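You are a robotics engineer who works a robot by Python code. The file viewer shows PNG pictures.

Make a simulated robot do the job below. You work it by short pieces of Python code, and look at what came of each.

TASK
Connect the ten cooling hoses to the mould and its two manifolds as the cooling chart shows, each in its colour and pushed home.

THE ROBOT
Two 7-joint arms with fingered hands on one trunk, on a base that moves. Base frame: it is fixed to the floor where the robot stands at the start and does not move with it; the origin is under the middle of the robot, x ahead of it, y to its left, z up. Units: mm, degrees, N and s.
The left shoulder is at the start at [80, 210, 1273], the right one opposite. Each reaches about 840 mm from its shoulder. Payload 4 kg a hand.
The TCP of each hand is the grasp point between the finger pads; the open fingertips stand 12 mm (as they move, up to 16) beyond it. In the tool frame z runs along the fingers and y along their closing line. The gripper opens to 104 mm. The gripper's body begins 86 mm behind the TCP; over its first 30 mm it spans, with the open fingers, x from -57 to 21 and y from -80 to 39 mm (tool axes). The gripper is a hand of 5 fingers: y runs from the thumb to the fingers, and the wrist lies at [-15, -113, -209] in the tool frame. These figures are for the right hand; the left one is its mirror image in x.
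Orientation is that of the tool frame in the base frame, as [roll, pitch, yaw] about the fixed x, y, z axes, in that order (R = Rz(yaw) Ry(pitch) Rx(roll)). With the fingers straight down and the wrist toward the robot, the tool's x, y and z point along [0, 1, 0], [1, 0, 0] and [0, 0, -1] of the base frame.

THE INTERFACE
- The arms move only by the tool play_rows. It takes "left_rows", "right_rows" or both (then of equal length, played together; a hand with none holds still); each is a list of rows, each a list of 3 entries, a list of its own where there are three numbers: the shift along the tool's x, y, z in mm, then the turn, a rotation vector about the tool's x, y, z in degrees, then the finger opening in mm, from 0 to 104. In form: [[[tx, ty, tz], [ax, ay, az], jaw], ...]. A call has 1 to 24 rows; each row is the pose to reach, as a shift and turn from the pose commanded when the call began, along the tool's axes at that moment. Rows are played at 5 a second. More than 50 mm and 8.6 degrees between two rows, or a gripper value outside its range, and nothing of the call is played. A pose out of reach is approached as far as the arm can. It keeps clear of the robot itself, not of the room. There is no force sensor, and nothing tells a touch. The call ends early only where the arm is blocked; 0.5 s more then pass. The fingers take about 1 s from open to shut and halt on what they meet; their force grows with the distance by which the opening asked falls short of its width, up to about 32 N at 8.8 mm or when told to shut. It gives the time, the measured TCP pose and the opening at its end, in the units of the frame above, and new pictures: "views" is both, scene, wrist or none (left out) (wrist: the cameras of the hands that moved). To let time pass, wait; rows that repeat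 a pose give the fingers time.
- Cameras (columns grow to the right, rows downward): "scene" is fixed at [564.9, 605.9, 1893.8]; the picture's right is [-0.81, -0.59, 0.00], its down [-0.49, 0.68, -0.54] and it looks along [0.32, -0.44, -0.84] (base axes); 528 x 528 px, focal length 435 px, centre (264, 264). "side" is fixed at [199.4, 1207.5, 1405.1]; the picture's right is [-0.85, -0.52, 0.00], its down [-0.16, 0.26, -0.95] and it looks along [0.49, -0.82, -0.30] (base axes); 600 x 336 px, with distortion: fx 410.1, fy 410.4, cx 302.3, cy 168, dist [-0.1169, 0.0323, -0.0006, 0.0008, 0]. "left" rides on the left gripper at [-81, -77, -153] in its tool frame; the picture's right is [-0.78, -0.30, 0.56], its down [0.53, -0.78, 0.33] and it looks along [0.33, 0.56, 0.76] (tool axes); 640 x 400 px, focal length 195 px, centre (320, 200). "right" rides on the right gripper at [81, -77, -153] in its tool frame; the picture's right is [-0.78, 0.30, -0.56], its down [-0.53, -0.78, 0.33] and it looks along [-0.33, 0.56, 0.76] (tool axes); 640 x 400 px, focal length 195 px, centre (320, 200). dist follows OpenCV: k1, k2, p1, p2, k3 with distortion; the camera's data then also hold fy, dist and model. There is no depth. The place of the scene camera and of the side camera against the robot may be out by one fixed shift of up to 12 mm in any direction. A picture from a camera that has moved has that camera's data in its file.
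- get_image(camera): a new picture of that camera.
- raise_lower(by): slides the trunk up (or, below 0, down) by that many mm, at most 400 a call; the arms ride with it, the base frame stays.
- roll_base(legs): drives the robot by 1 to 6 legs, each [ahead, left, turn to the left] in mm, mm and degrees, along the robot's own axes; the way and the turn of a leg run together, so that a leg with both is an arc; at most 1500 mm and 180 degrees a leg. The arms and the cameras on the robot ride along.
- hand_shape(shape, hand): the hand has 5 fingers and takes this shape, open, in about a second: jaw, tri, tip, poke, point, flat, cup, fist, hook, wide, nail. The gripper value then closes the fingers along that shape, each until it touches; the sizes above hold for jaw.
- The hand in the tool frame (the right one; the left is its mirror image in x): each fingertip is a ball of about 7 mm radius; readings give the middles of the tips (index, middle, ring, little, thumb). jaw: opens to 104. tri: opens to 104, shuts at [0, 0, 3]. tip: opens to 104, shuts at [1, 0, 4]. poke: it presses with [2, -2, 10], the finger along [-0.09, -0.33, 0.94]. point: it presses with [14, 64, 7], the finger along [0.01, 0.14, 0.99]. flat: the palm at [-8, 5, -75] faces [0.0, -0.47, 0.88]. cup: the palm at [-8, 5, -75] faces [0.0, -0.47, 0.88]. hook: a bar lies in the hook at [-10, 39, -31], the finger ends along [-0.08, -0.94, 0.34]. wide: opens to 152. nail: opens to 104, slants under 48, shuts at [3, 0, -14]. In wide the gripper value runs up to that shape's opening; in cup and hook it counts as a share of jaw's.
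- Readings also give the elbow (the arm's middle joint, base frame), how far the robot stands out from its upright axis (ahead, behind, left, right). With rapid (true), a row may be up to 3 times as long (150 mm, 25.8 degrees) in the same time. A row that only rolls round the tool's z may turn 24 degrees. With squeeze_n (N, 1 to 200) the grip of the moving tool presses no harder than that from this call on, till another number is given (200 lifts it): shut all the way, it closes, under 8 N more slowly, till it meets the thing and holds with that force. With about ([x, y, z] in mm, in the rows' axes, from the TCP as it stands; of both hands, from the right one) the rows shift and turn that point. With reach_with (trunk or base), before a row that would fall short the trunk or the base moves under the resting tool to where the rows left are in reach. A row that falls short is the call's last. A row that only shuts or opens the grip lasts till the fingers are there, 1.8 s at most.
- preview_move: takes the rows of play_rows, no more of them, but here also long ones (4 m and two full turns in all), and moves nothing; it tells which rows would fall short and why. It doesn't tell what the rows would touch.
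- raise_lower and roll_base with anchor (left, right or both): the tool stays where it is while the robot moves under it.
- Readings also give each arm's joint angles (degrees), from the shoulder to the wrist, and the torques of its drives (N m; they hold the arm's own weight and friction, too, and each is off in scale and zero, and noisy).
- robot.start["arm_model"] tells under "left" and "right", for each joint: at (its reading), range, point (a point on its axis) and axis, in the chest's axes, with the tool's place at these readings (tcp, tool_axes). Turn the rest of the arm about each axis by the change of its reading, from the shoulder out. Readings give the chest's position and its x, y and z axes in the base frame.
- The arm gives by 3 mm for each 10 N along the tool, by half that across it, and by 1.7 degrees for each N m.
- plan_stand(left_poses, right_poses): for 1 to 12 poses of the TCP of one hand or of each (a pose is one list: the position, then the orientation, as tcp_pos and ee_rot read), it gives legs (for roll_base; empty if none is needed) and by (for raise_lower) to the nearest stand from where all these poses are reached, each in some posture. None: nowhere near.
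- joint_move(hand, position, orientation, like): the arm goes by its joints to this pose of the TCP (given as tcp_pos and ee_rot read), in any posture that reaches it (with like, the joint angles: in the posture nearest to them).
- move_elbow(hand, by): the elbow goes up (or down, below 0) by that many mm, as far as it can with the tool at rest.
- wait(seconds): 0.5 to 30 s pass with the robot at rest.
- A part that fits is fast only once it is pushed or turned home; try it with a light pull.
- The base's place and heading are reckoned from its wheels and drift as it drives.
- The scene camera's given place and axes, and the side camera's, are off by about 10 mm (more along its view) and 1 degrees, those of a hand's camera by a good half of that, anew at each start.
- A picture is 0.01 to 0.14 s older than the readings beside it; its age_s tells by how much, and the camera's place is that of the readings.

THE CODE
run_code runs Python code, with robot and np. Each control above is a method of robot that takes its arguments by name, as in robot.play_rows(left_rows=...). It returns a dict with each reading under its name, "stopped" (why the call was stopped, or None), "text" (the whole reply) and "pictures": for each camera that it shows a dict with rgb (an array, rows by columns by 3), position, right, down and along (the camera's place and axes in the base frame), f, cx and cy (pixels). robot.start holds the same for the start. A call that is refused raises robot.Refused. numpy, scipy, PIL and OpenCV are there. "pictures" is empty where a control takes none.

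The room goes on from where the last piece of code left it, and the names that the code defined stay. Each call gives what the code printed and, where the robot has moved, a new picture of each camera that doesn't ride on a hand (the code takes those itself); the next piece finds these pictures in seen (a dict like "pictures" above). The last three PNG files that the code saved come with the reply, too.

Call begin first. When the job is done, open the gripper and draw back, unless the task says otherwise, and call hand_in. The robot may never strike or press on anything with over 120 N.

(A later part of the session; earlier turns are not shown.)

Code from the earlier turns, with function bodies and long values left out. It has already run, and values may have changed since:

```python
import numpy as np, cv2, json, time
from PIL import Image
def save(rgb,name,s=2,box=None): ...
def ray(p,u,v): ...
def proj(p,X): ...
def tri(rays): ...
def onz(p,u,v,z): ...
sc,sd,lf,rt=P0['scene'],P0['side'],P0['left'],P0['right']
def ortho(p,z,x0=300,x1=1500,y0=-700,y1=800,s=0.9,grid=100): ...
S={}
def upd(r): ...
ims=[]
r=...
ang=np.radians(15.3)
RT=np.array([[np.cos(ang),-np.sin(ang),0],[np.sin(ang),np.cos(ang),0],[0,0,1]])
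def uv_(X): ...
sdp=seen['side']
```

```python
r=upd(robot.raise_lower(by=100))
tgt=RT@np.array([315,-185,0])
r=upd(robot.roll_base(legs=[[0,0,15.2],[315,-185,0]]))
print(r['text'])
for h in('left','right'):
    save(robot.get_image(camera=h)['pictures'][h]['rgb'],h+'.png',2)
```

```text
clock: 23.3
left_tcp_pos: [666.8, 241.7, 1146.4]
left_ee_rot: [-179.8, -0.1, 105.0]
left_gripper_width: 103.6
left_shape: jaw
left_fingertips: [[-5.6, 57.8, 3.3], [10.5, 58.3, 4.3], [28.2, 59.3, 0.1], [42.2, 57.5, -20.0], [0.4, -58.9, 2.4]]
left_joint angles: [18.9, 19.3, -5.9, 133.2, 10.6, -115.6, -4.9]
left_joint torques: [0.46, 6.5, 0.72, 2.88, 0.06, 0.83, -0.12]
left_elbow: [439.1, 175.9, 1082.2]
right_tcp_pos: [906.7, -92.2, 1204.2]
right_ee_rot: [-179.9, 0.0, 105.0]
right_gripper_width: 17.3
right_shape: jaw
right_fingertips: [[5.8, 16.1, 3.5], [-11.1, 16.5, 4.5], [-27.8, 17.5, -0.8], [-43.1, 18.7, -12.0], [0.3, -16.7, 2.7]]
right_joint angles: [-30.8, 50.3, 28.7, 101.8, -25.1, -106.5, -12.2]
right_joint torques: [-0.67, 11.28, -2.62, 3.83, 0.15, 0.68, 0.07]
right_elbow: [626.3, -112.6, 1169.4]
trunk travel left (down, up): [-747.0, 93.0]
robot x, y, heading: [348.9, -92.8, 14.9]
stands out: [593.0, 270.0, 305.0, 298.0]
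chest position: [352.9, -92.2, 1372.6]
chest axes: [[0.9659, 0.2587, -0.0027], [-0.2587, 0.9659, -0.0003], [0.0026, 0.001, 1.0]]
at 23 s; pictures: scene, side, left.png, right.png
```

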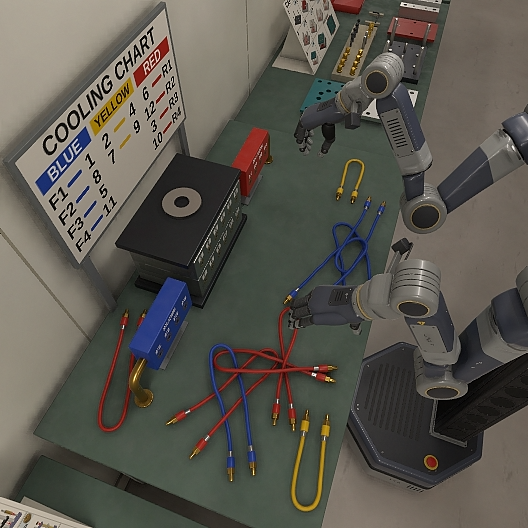

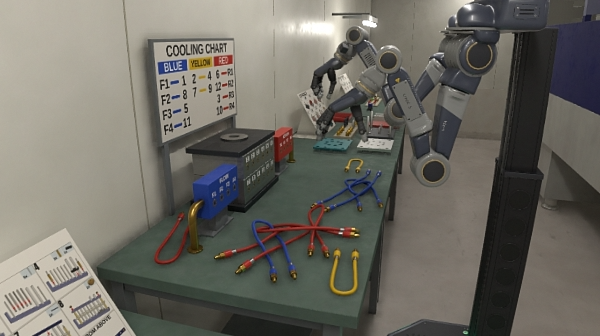

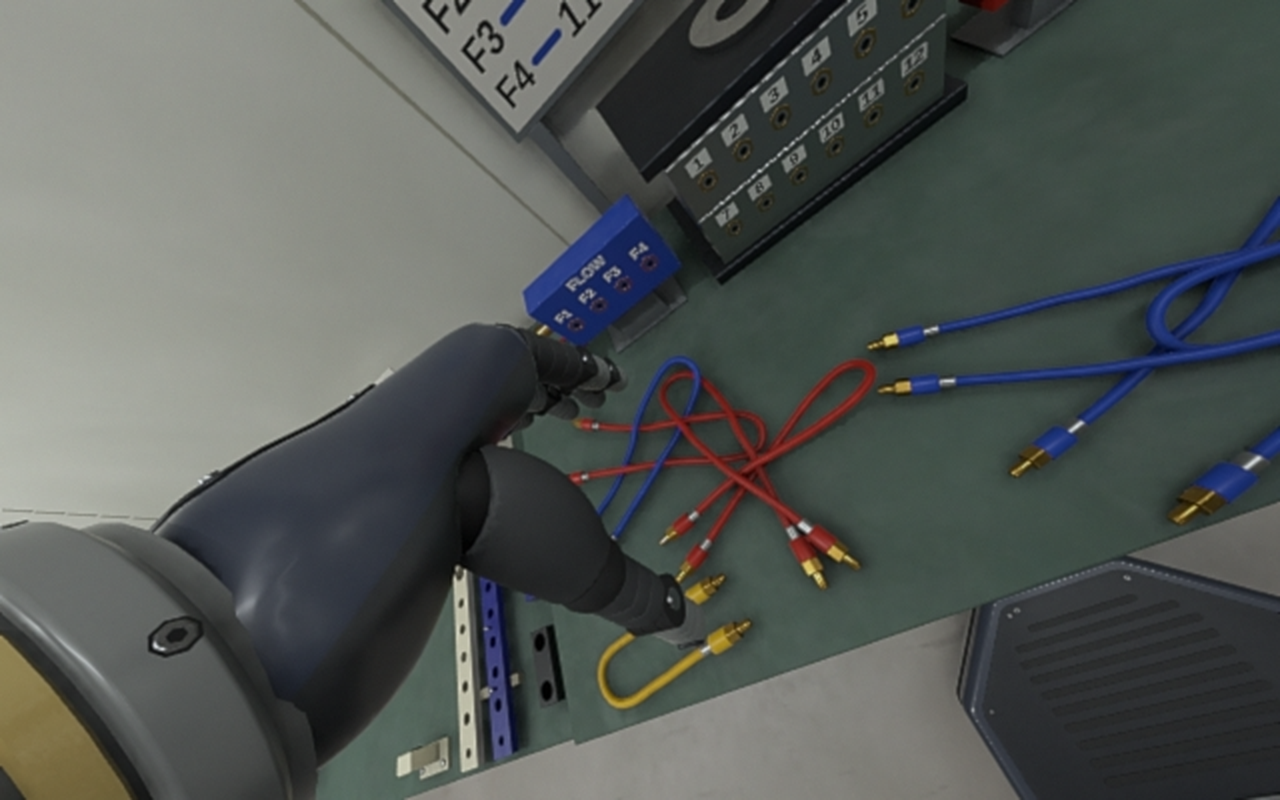

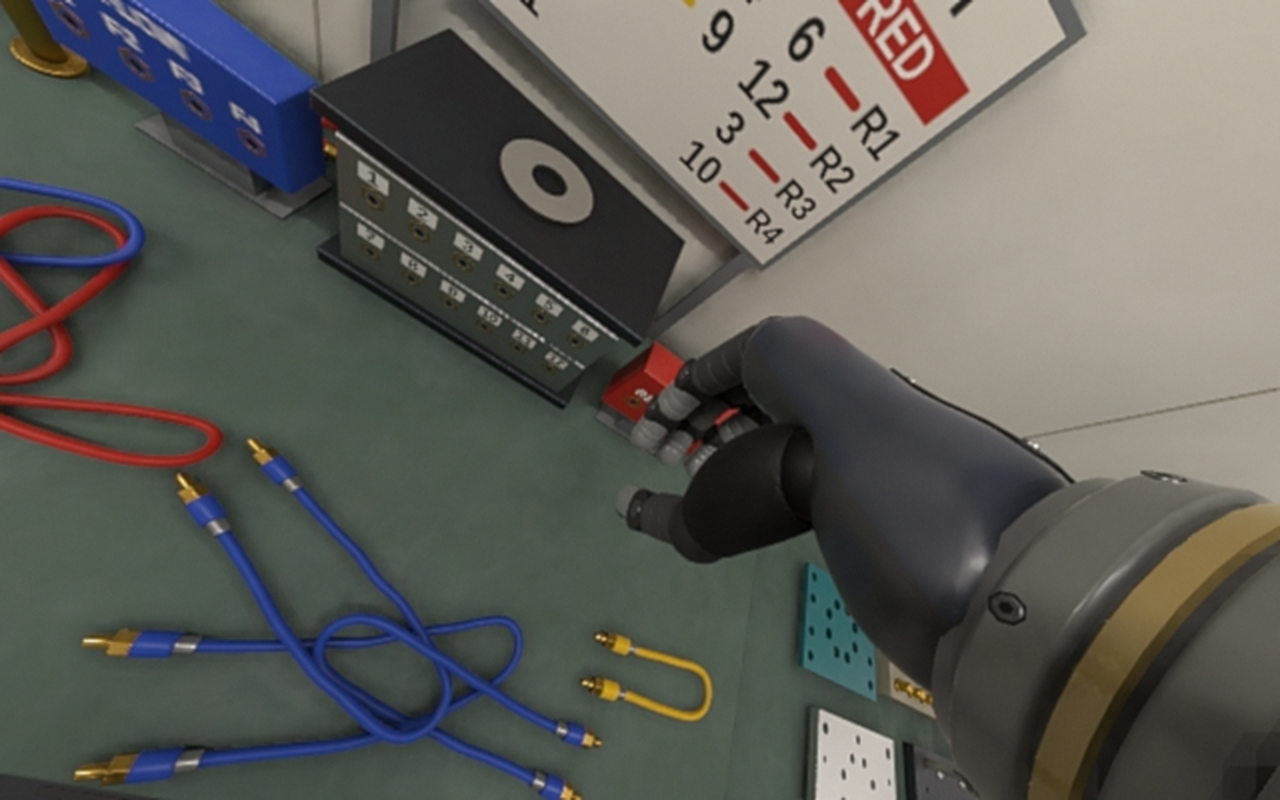

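```python
lib=r'''
import numpy as np, cv2, pickle
from PIL import Image
from scipy.spatial.transform import Rotation as Rot
from scipy.optimize import least_squares
A=lambda *a: np.array(a[0] if len(a)==1 else a,float)
def unit(v): v=np.asarray(v,float); return v/np.linalg.norm(v)
def rv(v): return Rot.from_rotvec(np.radians(v)).as_matrix()
def torv(R): return np.degrees(Rot.from_matrix(R).as_rotvec())
def Rz(a): return rv([0,0,a])
def o2w(p,R=None):
    p=W['R']@A(p)+W['t']
    return p if R is None else (p,W['R']@R)
def w2o(p,R=None):
    p=W['R'].T@(A(p)-W['t'])
    return p if R is None else (p,W['R'].T@R)
def pose(h):
    return o2w(S[h+'_tcp_pos'],Rot.from_euler('xyz',S[h+'_ee_rot'],degrees=True).as_matrix())
def basepose():
    x,y,a=S['robot x, y, heading']; p=o2w([x,y,0]); return A(p[0],p[1],a+torv(W['R'])[2])
SG={'right':1,'left':-1}
def graspR(h,a,th=70,roll=0):
    """tool axes for a plug pointing along a; th = angle between tool z and plug; roll>0 supinates"""
    a=unit(a); up=unit(A(0,0,1)-a*a[2]); up=rv(a*roll*SG[h])@up
    s,c=np.sin(np.radians(th)),np.cos(np.radians(th))
    z=c*a-s*up; x=(s*a+c*up)*SG[h]
    return np.stack([x,np.cross(z,x),z],1)
AM=robot.start['arm_model']
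def fk(h,q,allp=False):
    m=AM[h]; R=np.eye(3); t=np.zeros(3); pts=[]
    for i in range(7):
        p=A(m['point'][i]); pts.append(R@p+t)
        Ri=rv(unit(m['axis'][i])*(q[i]-m['at'][i]))
        t=R@(p-Ri@p)+t; R=R@Ri
    T=Rot.from_matrix(A(m['tool_axes']).T).as_matrix()
    out=(R@A(m['tcp'])+t,R@T)
    return out+(np.array(pts),) if allp else out
def chest():
    return o2w(S['chest position'],A(S['chest axes']).T)
def ik(h,p,R,q0=None,ch=None,wq=0.02,marg=3):
    cp,cR=ch or chest(); p=cR.T@(A(p)-cp); R=cR.T@R
    q0=A(S[h+'_joint angles']) if q0 is None else A(q0)
    lo,hi=A(AM[h]['range']).T; lo=lo+marg; hi=hi-marg
    def f(q):
        a,b=fk(h,q); return np.r_[a-p,4*torv(R.T@b),wq*(q-q0)]
    s=least_squares(f,np.clip(q0,lo+.01,hi-.01),bounds=(lo,hi),max_nfev=60)
    return s.x,np.linalg.norm(s.fun[:6])
def rows_for(h,wps,step=30,astep=6,start=None):
    p0,R0=start or pose(h); p,R=p0,R0; rows=[]
    for (p1,R1,j) in wps:
        w=torv(R.T@R1); n=max(1,int(np.ceil(max(np.linalg.norm(p1-p)/step,np.linalg.norm(w)/astep)-1e-6)))
        for k in range(1,n+1):
            rows.append((p+(p1-p)*k/n,R@rv(w*k/n),j))
        p,R=A(p1),R1
    return rows
def rel(h,rows,start=None):
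    p0,R0=start or pose(h)
    return [[(R0.T@(p-p0)).round(3).tolist(),torv(R0.T@R).round(3).tolist(),float(j)] for p,R,j in rows]
def go(h,wps,step=30,astep=6,quiet=False,**kw):
    """wps: list of (p,R,jaw) in the bench frame"""
    wps=[(A(p),R,JAW[h] if j is None else j) for p,R,j in wps]
    rows=rows_for(h,wps,step,astep)
    for i in range(0,len(rows),24):
        ch=rows[i:i+24]
        r=upd(robot.play_rows(**{h+'_rows':rel(h,ch)},**kw)); JAW[h]=ch[-1][2]
        p,R=pose(h); e=p-ch[-1][0]; ea=np.linalg.norm(torv(R.T@ch[-1][1]))
        if r['stopped'] or np.linalg.norm(e)>12 or ea>5:
            print('!!',h,'stopped:',r['stopped'],'err',e,round(ea,1)); print(r['text'][:300]); raise RuntimeError('move fell short')
    if not quiet: print(h,'at',p,'err',e,round(ea,1),'w',S[h+'_gripper_width'],'q',A(S[h+'_joint angles']).round(0))
    return r
def mv(h,p=None,R=None,j=None,**kw):
    p0,R0=pose(h); return go(h,[(p0 if p is None else p,R0 if R is None else R,j)],**kw)
def dmv(h,d,j=None,**kw):
    p0,R0=pose(h); return go(h,[(p0+A(d),R0,j)],**kw)
def grip(h,j,n=1,**kw):
    r=upd(robot.play_rows(**{h+'_rows':[[[0,0,0],[0,0,0],float(j)]]*n},**kw)); JAW[h]=j
    return r
def prev(h,wps):
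    wps=[(A(p),R,JAW[h] if j is None else j) for p,R,j in wps]
    return robot.preview_move(**{h+'_rows':rel(h,wps)})['text']
def jmove(h,p,R,like=None):
    po,Ro=w2o(p,R); kw={} if like is None else {'like':[float(x) for x in like]}
    r=upd(robot.joint_move(hand=h,position=po.tolist(),orientation=Rot.from_matrix(Ro).as_euler('xyz',degrees=True).tolist(),**kw))
    p1,R1=pose(h); print(h,'jmove',r['stopped'],p1,'err',p1-p,round(np.linalg.norm(torv(R1.T@R)),1),'q',A(S[h+'_joint angles']).round(0)); return r
def camfix(c,raw):
    """picture with the calibrated camera in the bench frame"""
    p=dict(raw); Rc=np.stack([raw['right'],raw['down'],raw['along']],1); pc=A(raw['position'])
    Rc=Rot.from_matrix(Rc).as_matrix(); d=CAL[c]
    if c in SG:
        p['odo']=(pc,Rc); pc,Rc=o2w(pc,Rc); p['tool']=pose(c)
    else: pc,Rc=RT0.T@pc,RT0.T@Rc
    p['nom']=(pc,Rc); p['cam']=c
    return recal(p)
def recal(p,d=None):
    p=dict(p); d=CAL[p['cam']] if d is None else d; pc,Rc=p['nom']
    pc=pc+Rc@d[:3]; Rc=Rc@rv(d[3:6])
    p.update(position=pc,right=Rc[:,0],down=Rc[:,1],along=Rc[:,2])
    if len(d)>6: p['f']=195.2+d[6] if p['cam'] in SG else p['f']
    return p
def pic(c): return camfix(c,robot.get_image(camera=c)['pictures'][c])
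def view(p,X,size=200,n=600,up=(0,0,1)):
    """virtual pinhole view aimed at X, size mm wide there"""
    o=A(p['position']); z=A(X)-o; D=np.linalg.norm(z); z/=D
    x=unit(np.cross(z,A(up))); y=np.cross(z,x); f=n*D/size
    g=(np.arange(n)-n/2+.5)/f; gx,gy=np.meshgrid(g,g)
    d=z+gx[...,None]*x+gy[...,None]*y
    uv=proj(p,o+d.reshape(-1,3)).reshape(n,n,2).astype(np.float32)+PIXOFF
    uv[(d@A(p['along']))<0.05]=-10
    return dict(rgb=cv2.remap(p['rgb'],uv[...,0],uv[...,1],cv2.INTER_CUBIC),position=o,right=x,down=y,along=z,f=f,cx=n/2-.5,cy=n/2-.5)
def plane(p,o,ex,ey,w,hh,s):
    """picture mapped on a plane; o = middle, ex = picture right, ey = picture down"""
    gx,gy=np.meshgrid((np.arange(int(w*s))-(int(w*s)-1)/2)/s,(np.arange(int(hh*s))-(int(hh*s)-1)/2)/s)
    X=A(o)+gx[...,None]*A(ex)+gy[...,None]*A(ey)
    uv=proj(p,X.reshape(-1,3)).reshape(*gx.shape,2).astype(np.float32)+PIXOFF
    uv[((X-A(p['position']))@A(p['along']))<1]=-10
    return cv2.remap(p['rgb'],uv[...,0],uv[...,1],cv2.INTER_CUBIC)
def out(name,*rows):
    rs=[np.hstack(r) if isinstance(r,(list,tuple)) else r for r in rows]
    w=max(r.shape[1] for r in rs); rs=[np.pad(r,((0,0),(0,w-r.shape[1]),(0,0))) for r in rs]
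    Image.fromarray(np.vstack(rs)).save(name)
'''
open('lib.py','w').write(lib); exec(lib)
PIXOFF=np.float32(0)
RT0=Rz(15.3); W={'R':RT0.T.copy(),'t':np.zeros(3)}
CAL={c:np.zeros(6) for c in('left','right','scene','side')}
JAW={'left':104,'right':18}
print(pose('left'),pose('right'),basepose(),chest())
for h in SG:
    cp,cR=chest(); a,b=fk(h,S[h+'_joint angles']); print(h,cR@a+cp-pose(h)[0],torv(pose(h)[1].T@cR@b))
for h,vs in (('right',(-70,-190,-300,-420,-530)),('left',(170,50,-70,-190,-300))):
    for v in vs:
        for roll in (0,25):
            q,e=ik(h,[1030,v,916],graspR(h,[1,0,0],70,roll)); print(h,v,roll,q.round(0),round(e,1))
```

```text
(array([ 706.9,   57.2, 1146.4]), array([[ 0.,  1., -0.],
       [ 1., -0.,  0.],
       [ 0., -0., -1.]])) (array([ 850.2, -328.2, 1204.2]), array([[ 0.,  1., -0.],
       [ 1., -0.,  0.],
       [-0., -0., -1.]])) [ 312.  -181.6   -0.4] (array([ 316.1, -182.1, 1372.6]), array([[ 1.,  0.,  0.],
       [-0.,  1.,  0.],
       [-0., -0.,  1.]]))
right [-3.6  0.1  1.2] [-0.1  0.   0.1]
left [-3.8 -0.1  2.2] [-0.2 -0.1 -0. ]
right -70 0 [-37.  65.  12.   5. -52. -64. 144.] 113.3
right -70 25 [-32.  65.  20.   5. -41. -54. 140.] 74.3
right -190 0 [-29.  63.  10.   5. -52. -65. 139.] 67.9
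right -190 25 [-23.  65.  20.   5. -40. -56. 131.] 34.2
right -300 0 [-20.  62.   8.   5. -52. -64. 133.] 36.7
right -300 25 [-13.  65.  20.   5. -39. -56. 120.] 10.7
right -420 0 [ -9.  62.   7.   5. -53. -60. 126.] 16.3
right -420 25 [ -1.  65.  22.   5. -37. -53. 107.] 2.1
right -530 0 [  2.  62.   7.   5. -53. -53. 118.] 12.4
right -530 25 [ 10.  65.  24.   5. -35. -50.  94.] 10.9
left 170 0 [  5.  62. -28.   5. -19. -53. 119.] 11.0
left 170 25 [ 13.  64. -11.   5.  -2. -50.  95.] 10.2
left 50 0 [ -7.  62. -28.   5. -19. -61. 128.] 15.1
left 50 25 [  1.  64. -14.   5.  -3. -54. 109.] 0.4
left -70 0 [-19.  63. -27.   5. -18. -65. 135.] 36.1
left -70 25 [-11.  65. -15.   5.  -5. -56. 122.] 9.7
left -190 0 [-28.  64. -25.   5. -18. -66. 141.] 71.2
left -190 25 [-22.  65. -15.   5.  -7. -56. 133.] 36.5
left -300 0 [-36.  65. -23.   5. -18. -65. 145.] 113.6
left -300 25 [-31.  65. -15.   5.  -8. -54. 142.] 74.3
at 23 s; pictures: none, as the robot has not moved
```

```python
dmv('right',[-120,0,0])
r=upd(robot.roll_base(legs=[[130,0,0.4]])); print(r['stopped'],basepose())
for h in SG: upd(robot.hand_shape(shape='tri',hand=h)); grip(h,30)
print(prev('right',[(A(930,-400,1050),graspR('right',[1,0,0],60,25),None)]))
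print(prev('left',[(A(930,50,1050),graspR('left',[1,0,0],60,25),None)]))
```

```text
right at [ 728.6 -328.7 1204.9] err [-1.6 -0.5  0.7] 0.0 w 17.3 q [ -52.   48.   44.  127.  -40. -115.  -25.]
None [ 445.6 -184.2   -0.3]
every row is in reach
right fingertips at the last pose, as now bent (base frame): [[1019.0, -158.0, 1041.0], [1002.0, -158.0, 1033.0], [959.0, -162.0, 1085.0], [946.0, -164.0, 1086.0], [999.0, -119.0, 1057.0]]
every row is in reach
left fingertips at the last pose, as now bent (base frame): [[888.0, 315.0, 1043.0], [874.0, 306.0, 1035.0], [834.0, 288.0, 1086.0], [821.0, 284.0, 1086.0], [891.0, 272.0, 1058.0]]
at 33 s; pictures: scene, side
```

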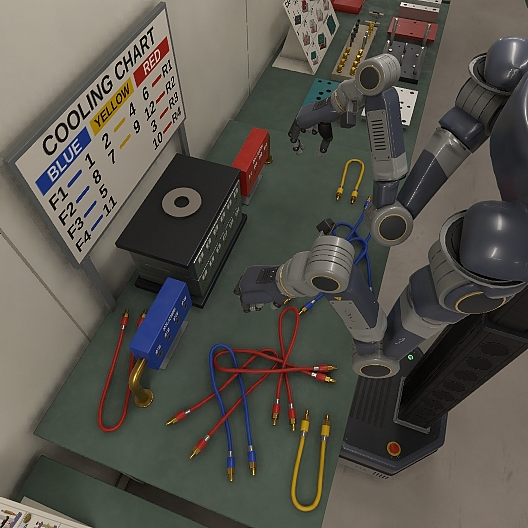

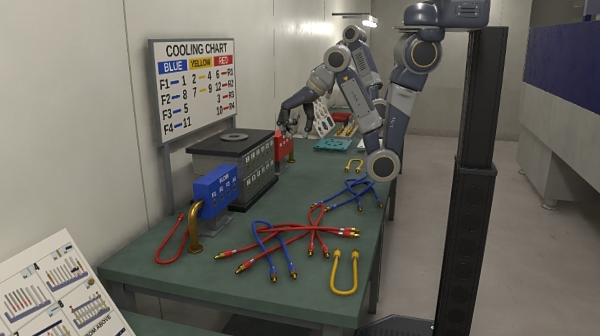

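```python
CP=[]
mv('right',[900,-420,1050],graspR('right',[1,0,0],60,25))
mv('left',[900,70,1050],graspR('left',[1,0,0],60,25))
pl,pr=pic('left'),pic('right'); CP+=[pl,pr]
save(pl['rgb'],'a.png',2); save(pr['rgb'],'b.png',2)
```

```text
right at [ 900.9 -422.4 1050.2] err [ 0.9 -2.4  0.2] 0.2 w 29.7 q [-68.  52.  98. 116. -45. -73.  58.]
left at [ 899.1   69.3 1050.6] err [-0.9 -0.7  0.6] 0.3 w 29.7 q [  6.   7.  -3. 117. -13. -98.  98.]
at 41 s; pictures: scene, side, a.png, b.png
```

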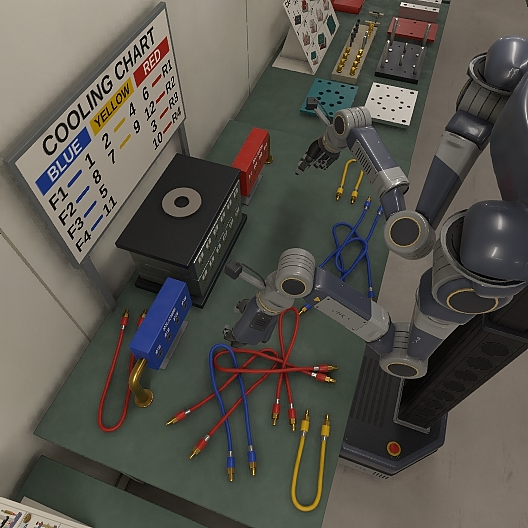

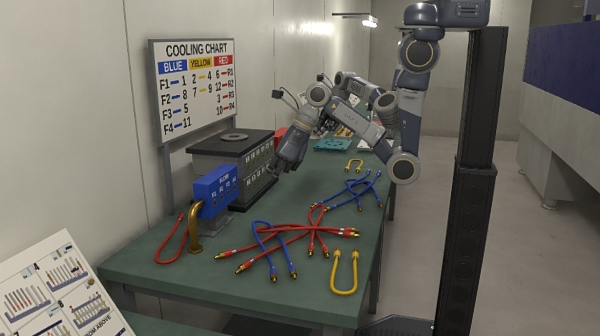

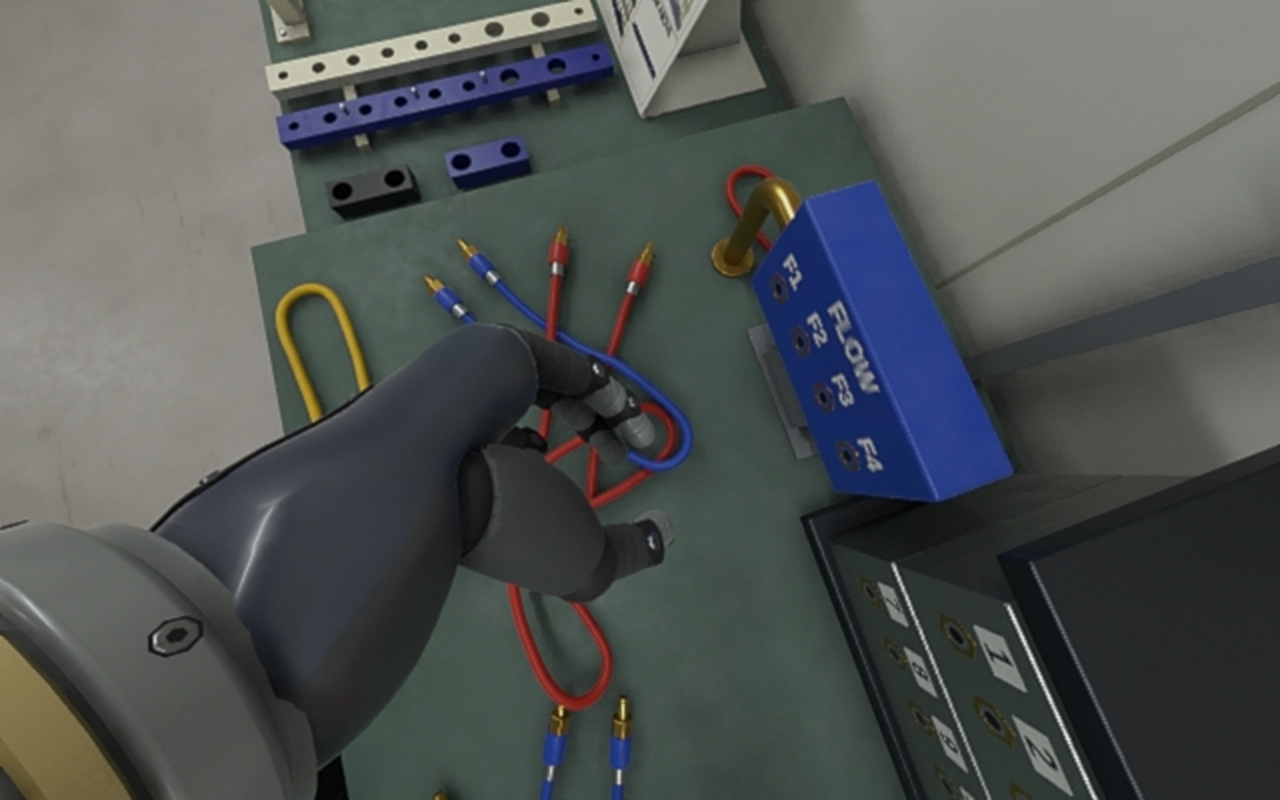

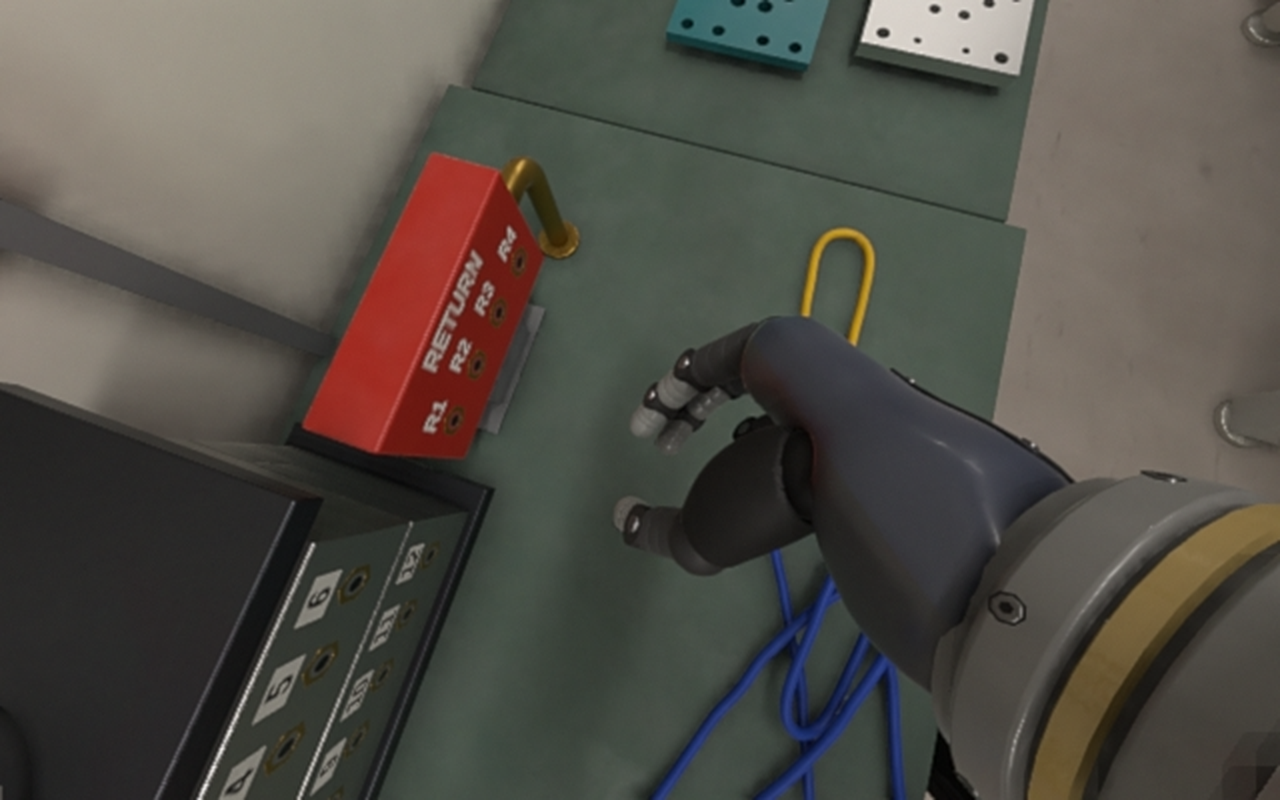

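```python
def dirv(yaw,pitch=0): return A(np.cos(np.radians(yaw))*np.cos(np.radians(pitch)),np.sin(np.radians(yaw))*np.cos(np.radians(pitch)),np.sin(np.radians(pitch)))
mv('left',[850,180,1100],quiet=True)
for p,yaw,th,roll in [((960,-440,990),0,30,0),((980,-330,980),20,25,0),((960,-250,970),30,20,-25),((970,-220,990),0,40,20),((950,-260,1020),45,45,-20),((940,-380,1000),40,35,-30)]:
    mv('right',p,graspR('right',dirv(yaw),th,roll)); CP.append(pic('right'))
out('a.png',[c['rgb'] for c in CP[2:4]],[c['rgb'] for c in CP[4:6]],[c['rgb'] for c in CP[6:8]])
```

```text
right at [ 960.  -435.6  991. ] err [-0.   4.4  1. ] 0.2 w 29.7 q [-70.  62. 132.  92. -74.  12.  89.]
right at [ 982.1 -331.3  980.3] err [ 2.1 -1.3  0.3] 0.3 w 29.7 q [-87.  49. 126.  87. -78.  11. 106.]
right at [ 960.  -249.9  968.5] err [-0.   0.1 -1.5] 0.1 w 29.7 q [-86.  50. 137.  69. -63.  49.  66.]
right at [ 969.1 -219.1  991.4] err [-0.9  0.9  1.4] 0.1 w 29.7 q [-67.  90. 145.  82. -36.  19.  35.]
right at [ 951.1 -260.5 1018.9] err [ 1.1 -0.5 -1.1] 0.3 w 29.7 q [-107.   45.  121.  100.    6.   -6.   -1.]
right at [ 939.8 -381.2 1000.6] err [-0.2 -1.2  0.6] 0.4 w 29.7 q [-97.  38. 140.  94.  94. -34. -82.]
at 55 s; pictures: scene, side, a.png
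```

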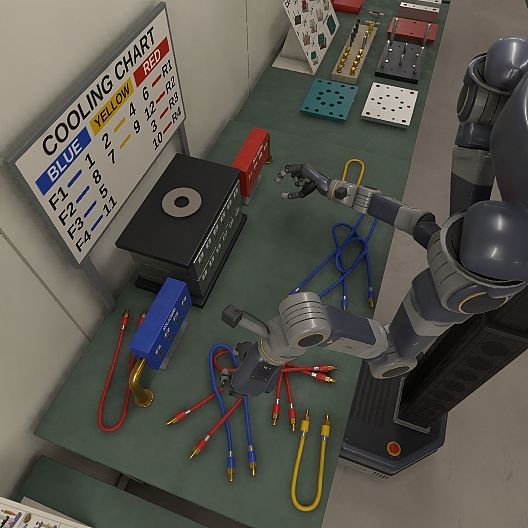

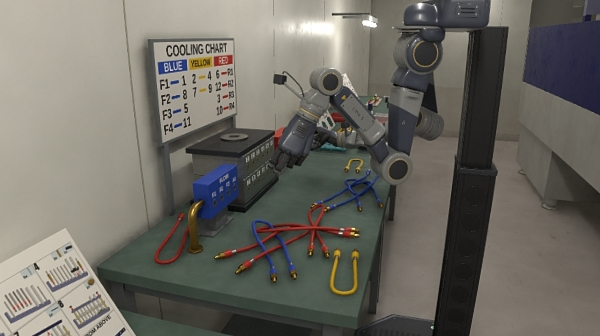

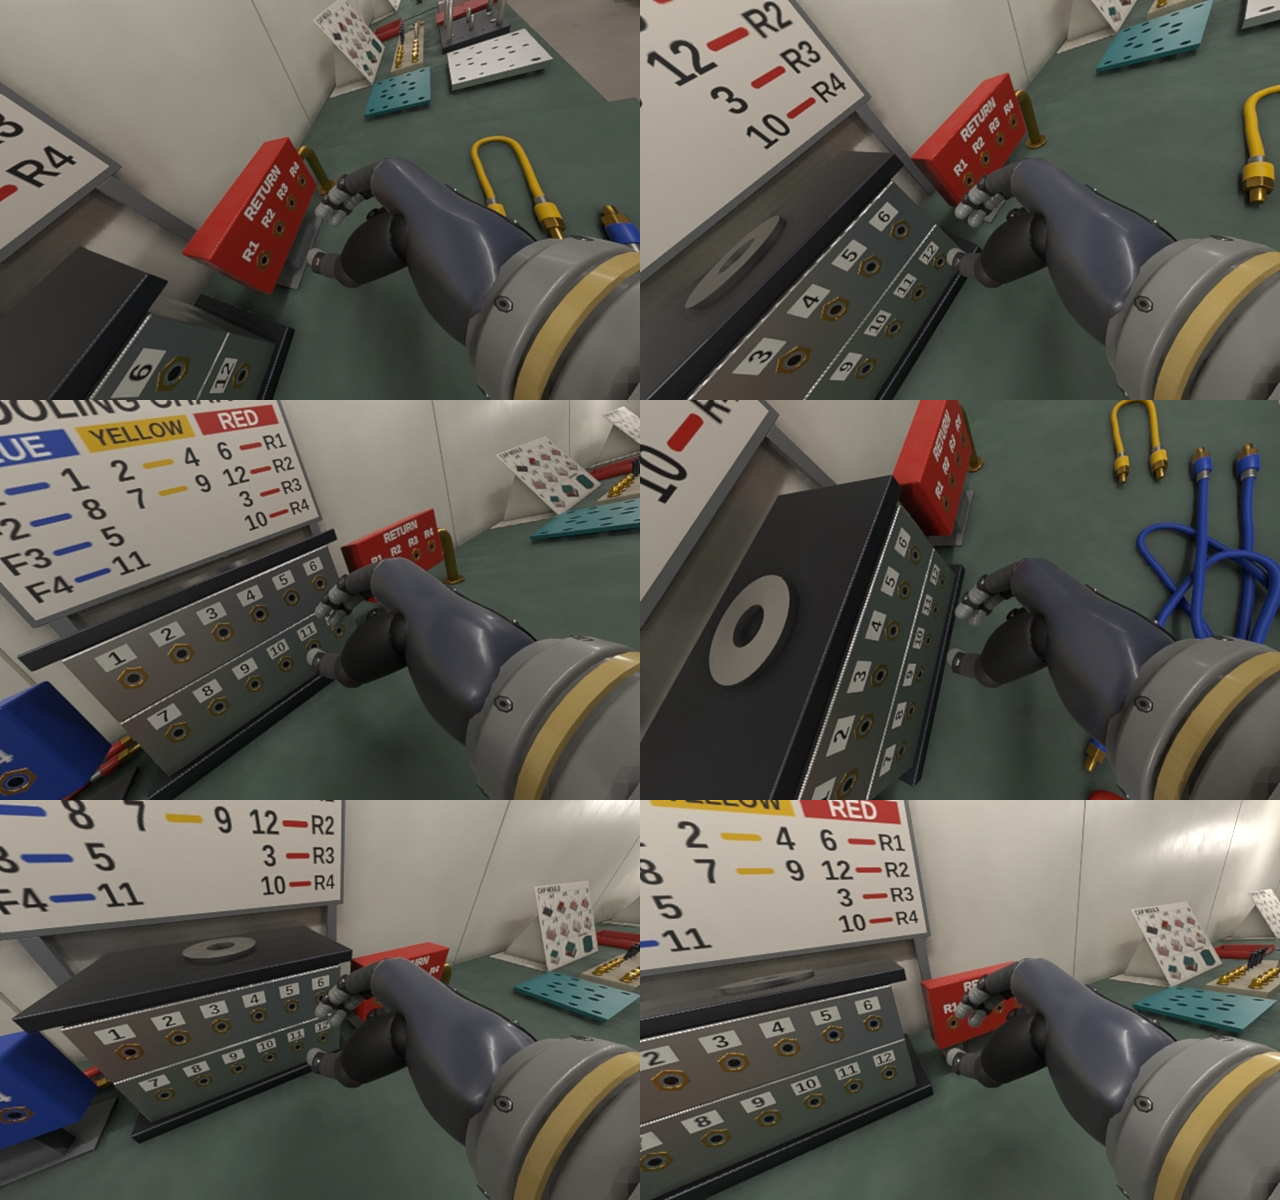

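```python
print(S['right_elbow'],o2w(S['right_elbow']))
mv('right',[860,-520,1100],graspR('right',dirv(20),45,-20))
for p,yaw,th,roll in [((950,100,1000),0,30,0),((970,-30,980),-20,25,0),((960,-110,970),-30,20,-25),((970,-140,990),0,40,20),((950,-110,1020),-45,45,-20),((930,130,1010),-35,35,-30)]:
    mv('left',p,graspR('left',dirv(yaw),th,roll)); CP.append(pic('left'))
out('a.png',[c['rgb'] for c in CP[8:10]],[c['rgb'] for c in CP[10:12]],[c['rgb'] for c in CP[12:14]])
CP.append(pic('right'))
```

```text
[524.4, -60.4, 1146.8] [ 489.9 -196.6 1146.8]
right at [ 861.4 -518.8 1098.4] err [ 1.4  1.2 -1.6] 0.4 w 29.7 q [-74.  57. 138. 128.  36. -40. -36.]
left at [946.3  98.6 998.9] err [-3.7 -1.4 -1.1] 0.2 w 29.7 q [  5.  -9. -13.  97. -63. -52. 143.]
left at [970.6 -27.7 980.5] err [0.6 2.3 0.5] 0.2 w 29.7 q [ -1.  -8. -18.  89. -72. -40. 154.]
!! left stopped: None err [ 3.  31.5  2.5] 10.7
clock: 62.4
left_tcp_pos: [949.6, 178.4, 972.5]
left_ee_rot: [143.2, 63.8, 135.3]
left_gripper_width: 29.7
left_shape: tri
left_fingertips: [[-8.8, 22.1, 4.0], [9.4, 21.1, 3.5], [24.1, -6.7, -55.4], [36.0, -9.0, -61.3], [0.5, -23.1, 3.4]]
left_joint angles: [-28.1, -6.2, -4.1, 78.1, -97.5, -47.7, 17
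Traceback (most recent call last):
  File "code11", line 5, in <module>
    mv('left',p,graspR('left',dirv(yaw),th,roll)); CP.append(pic('left'))
    ~~^^^^^^^^^^^^^^^^^^^^^^^^^^^^^^^^^^^^^^^^^^^
RuntimeError: move fell short
at 62 s; pictures: scene, side
```

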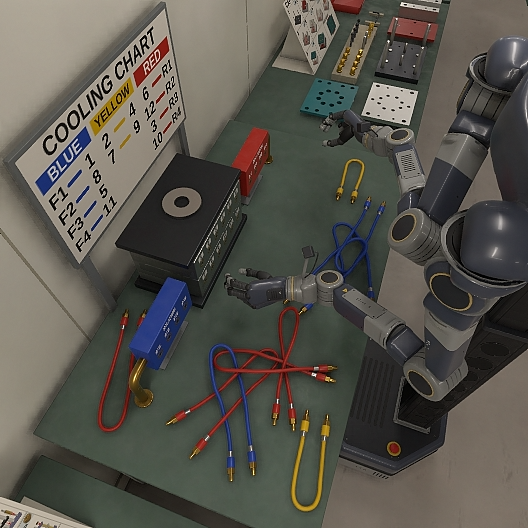

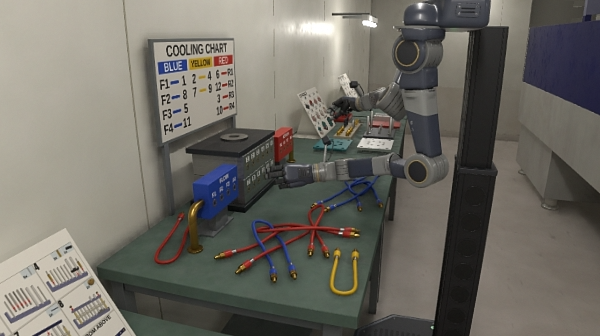

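```python
CP.append(pic('left'))
lib2=r'''
_go=go
def go(h,wps,check=True,**kw):
    if check:
        w=[(A(p),R,JAW[h] if j is None else j) for p,R,j in wps]
        if len(w)<=24:
            t=robot.preview_move(**{h+'_rows':rel(h,w)})['text']
            if not t.startswith('every row is in reach'):
                print('PREVIEW',h,t[:700]); raise RuntimeError('not in reach')
    return _go(h,wps,**kw)
'''
exec(lib2)
dmv('left',[0,10,20])
for p,yaw,th,roll in [((970,-140,990),0,40,20),((950,-110,1020),-45,55,-10),((930,130,1020),-35,55,-15),((950,180,1000),-10,55,10)]:
    try:
        mv('left',p,graspR('left',dirv(yaw),th,roll)); CP.append(pic('left'))
    except RuntimeError as e: print(e)
print(len(CP))
out('a.png',*[[c['rgb'] for c in CP[i:i+2]] for i in range(8,len(CP),2)])
```

```text
left at [963.  -69.  992.2] err [ 0.  -0.5 -0.3] 0.0 w 29.7 q [-27.  -8.  -3.  83. -95. -45. 168.]
left at [ 969.5 -140.6  989.5] err [-0.5 -0.6 -0.5] 0.2 w 29.7 q [-33.  16.  -9.  83. -42. -85. 156.]
left at [ 952.7 -109.5 1019.8] err [ 2.7  0.5 -0.2] 0.1 w 29.7 q [-23.   1.  -8. 102. -41. -61.  92.]
left at [ 927.8  127.3 1022.1] err [-2.2 -2.7  2.1] 0.3 w 29.7 q [ -6. -12.  17. 110. -15. -39.  60.]
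left at [950.4 181.9 999.5] err [ 0.4  1.9 -0.5] 0.5 w 29.7 q [ -0.   7.  21. 100. -13. -67.  74.]
15
at 72 s; pictures: scene, side, a.png
```

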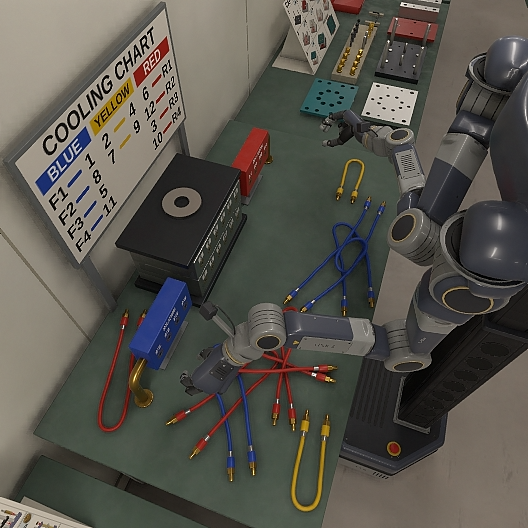

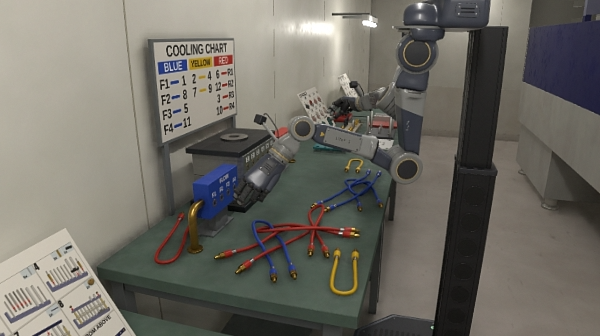

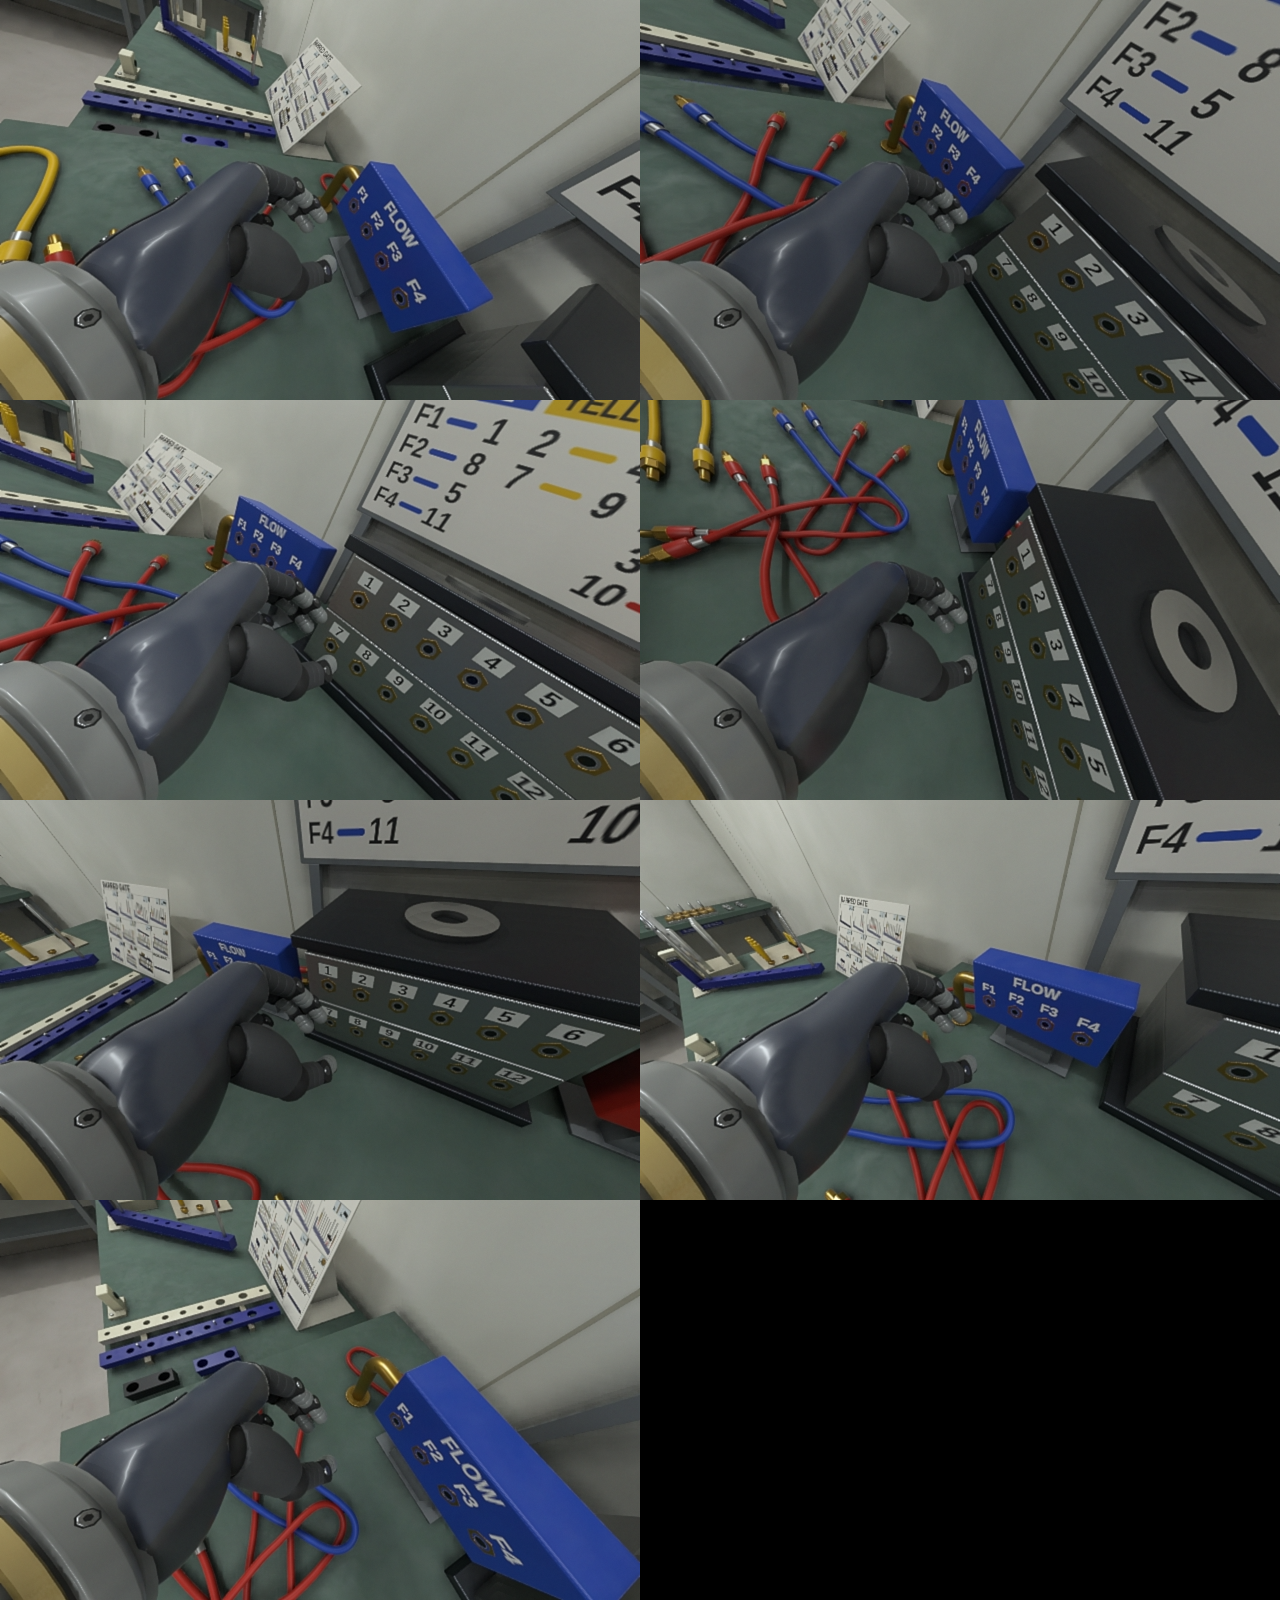

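```python
print([uv_(x) for x in ([1042.6,209.5,914.9],[1092.8,27.4,915.4],[958.7,441.6,972.3],[993.6,316,971.5],[1138,-115.9,948.4],[1167.5,-240.8,946.2])])
ims=[plane(p,[1061,-180,970],[0,-1,0],[0,0,-1],800,200,0.9) for p in CP]
for i,m in enumerate(ims): cv2.putText(m,str(i),(5,20),0,0.7,(0,255,255),2)
ims.append(ims[0]*0)
out('a.png',*[ims[i:i+2] for i in range(0,16,2)])
```

```text
[array([1060.9,  -73. ,  914.9]), array([1061.3, -261.9,  915.4]), array([1041.2,  173. ,  972.3]), array([1041.8,   42.6,  971.5]), array([1067.1, -412.1,  948.4]), array([1062.6, -540.3,  946.2])]
at 72 s; pictures: a.png
```

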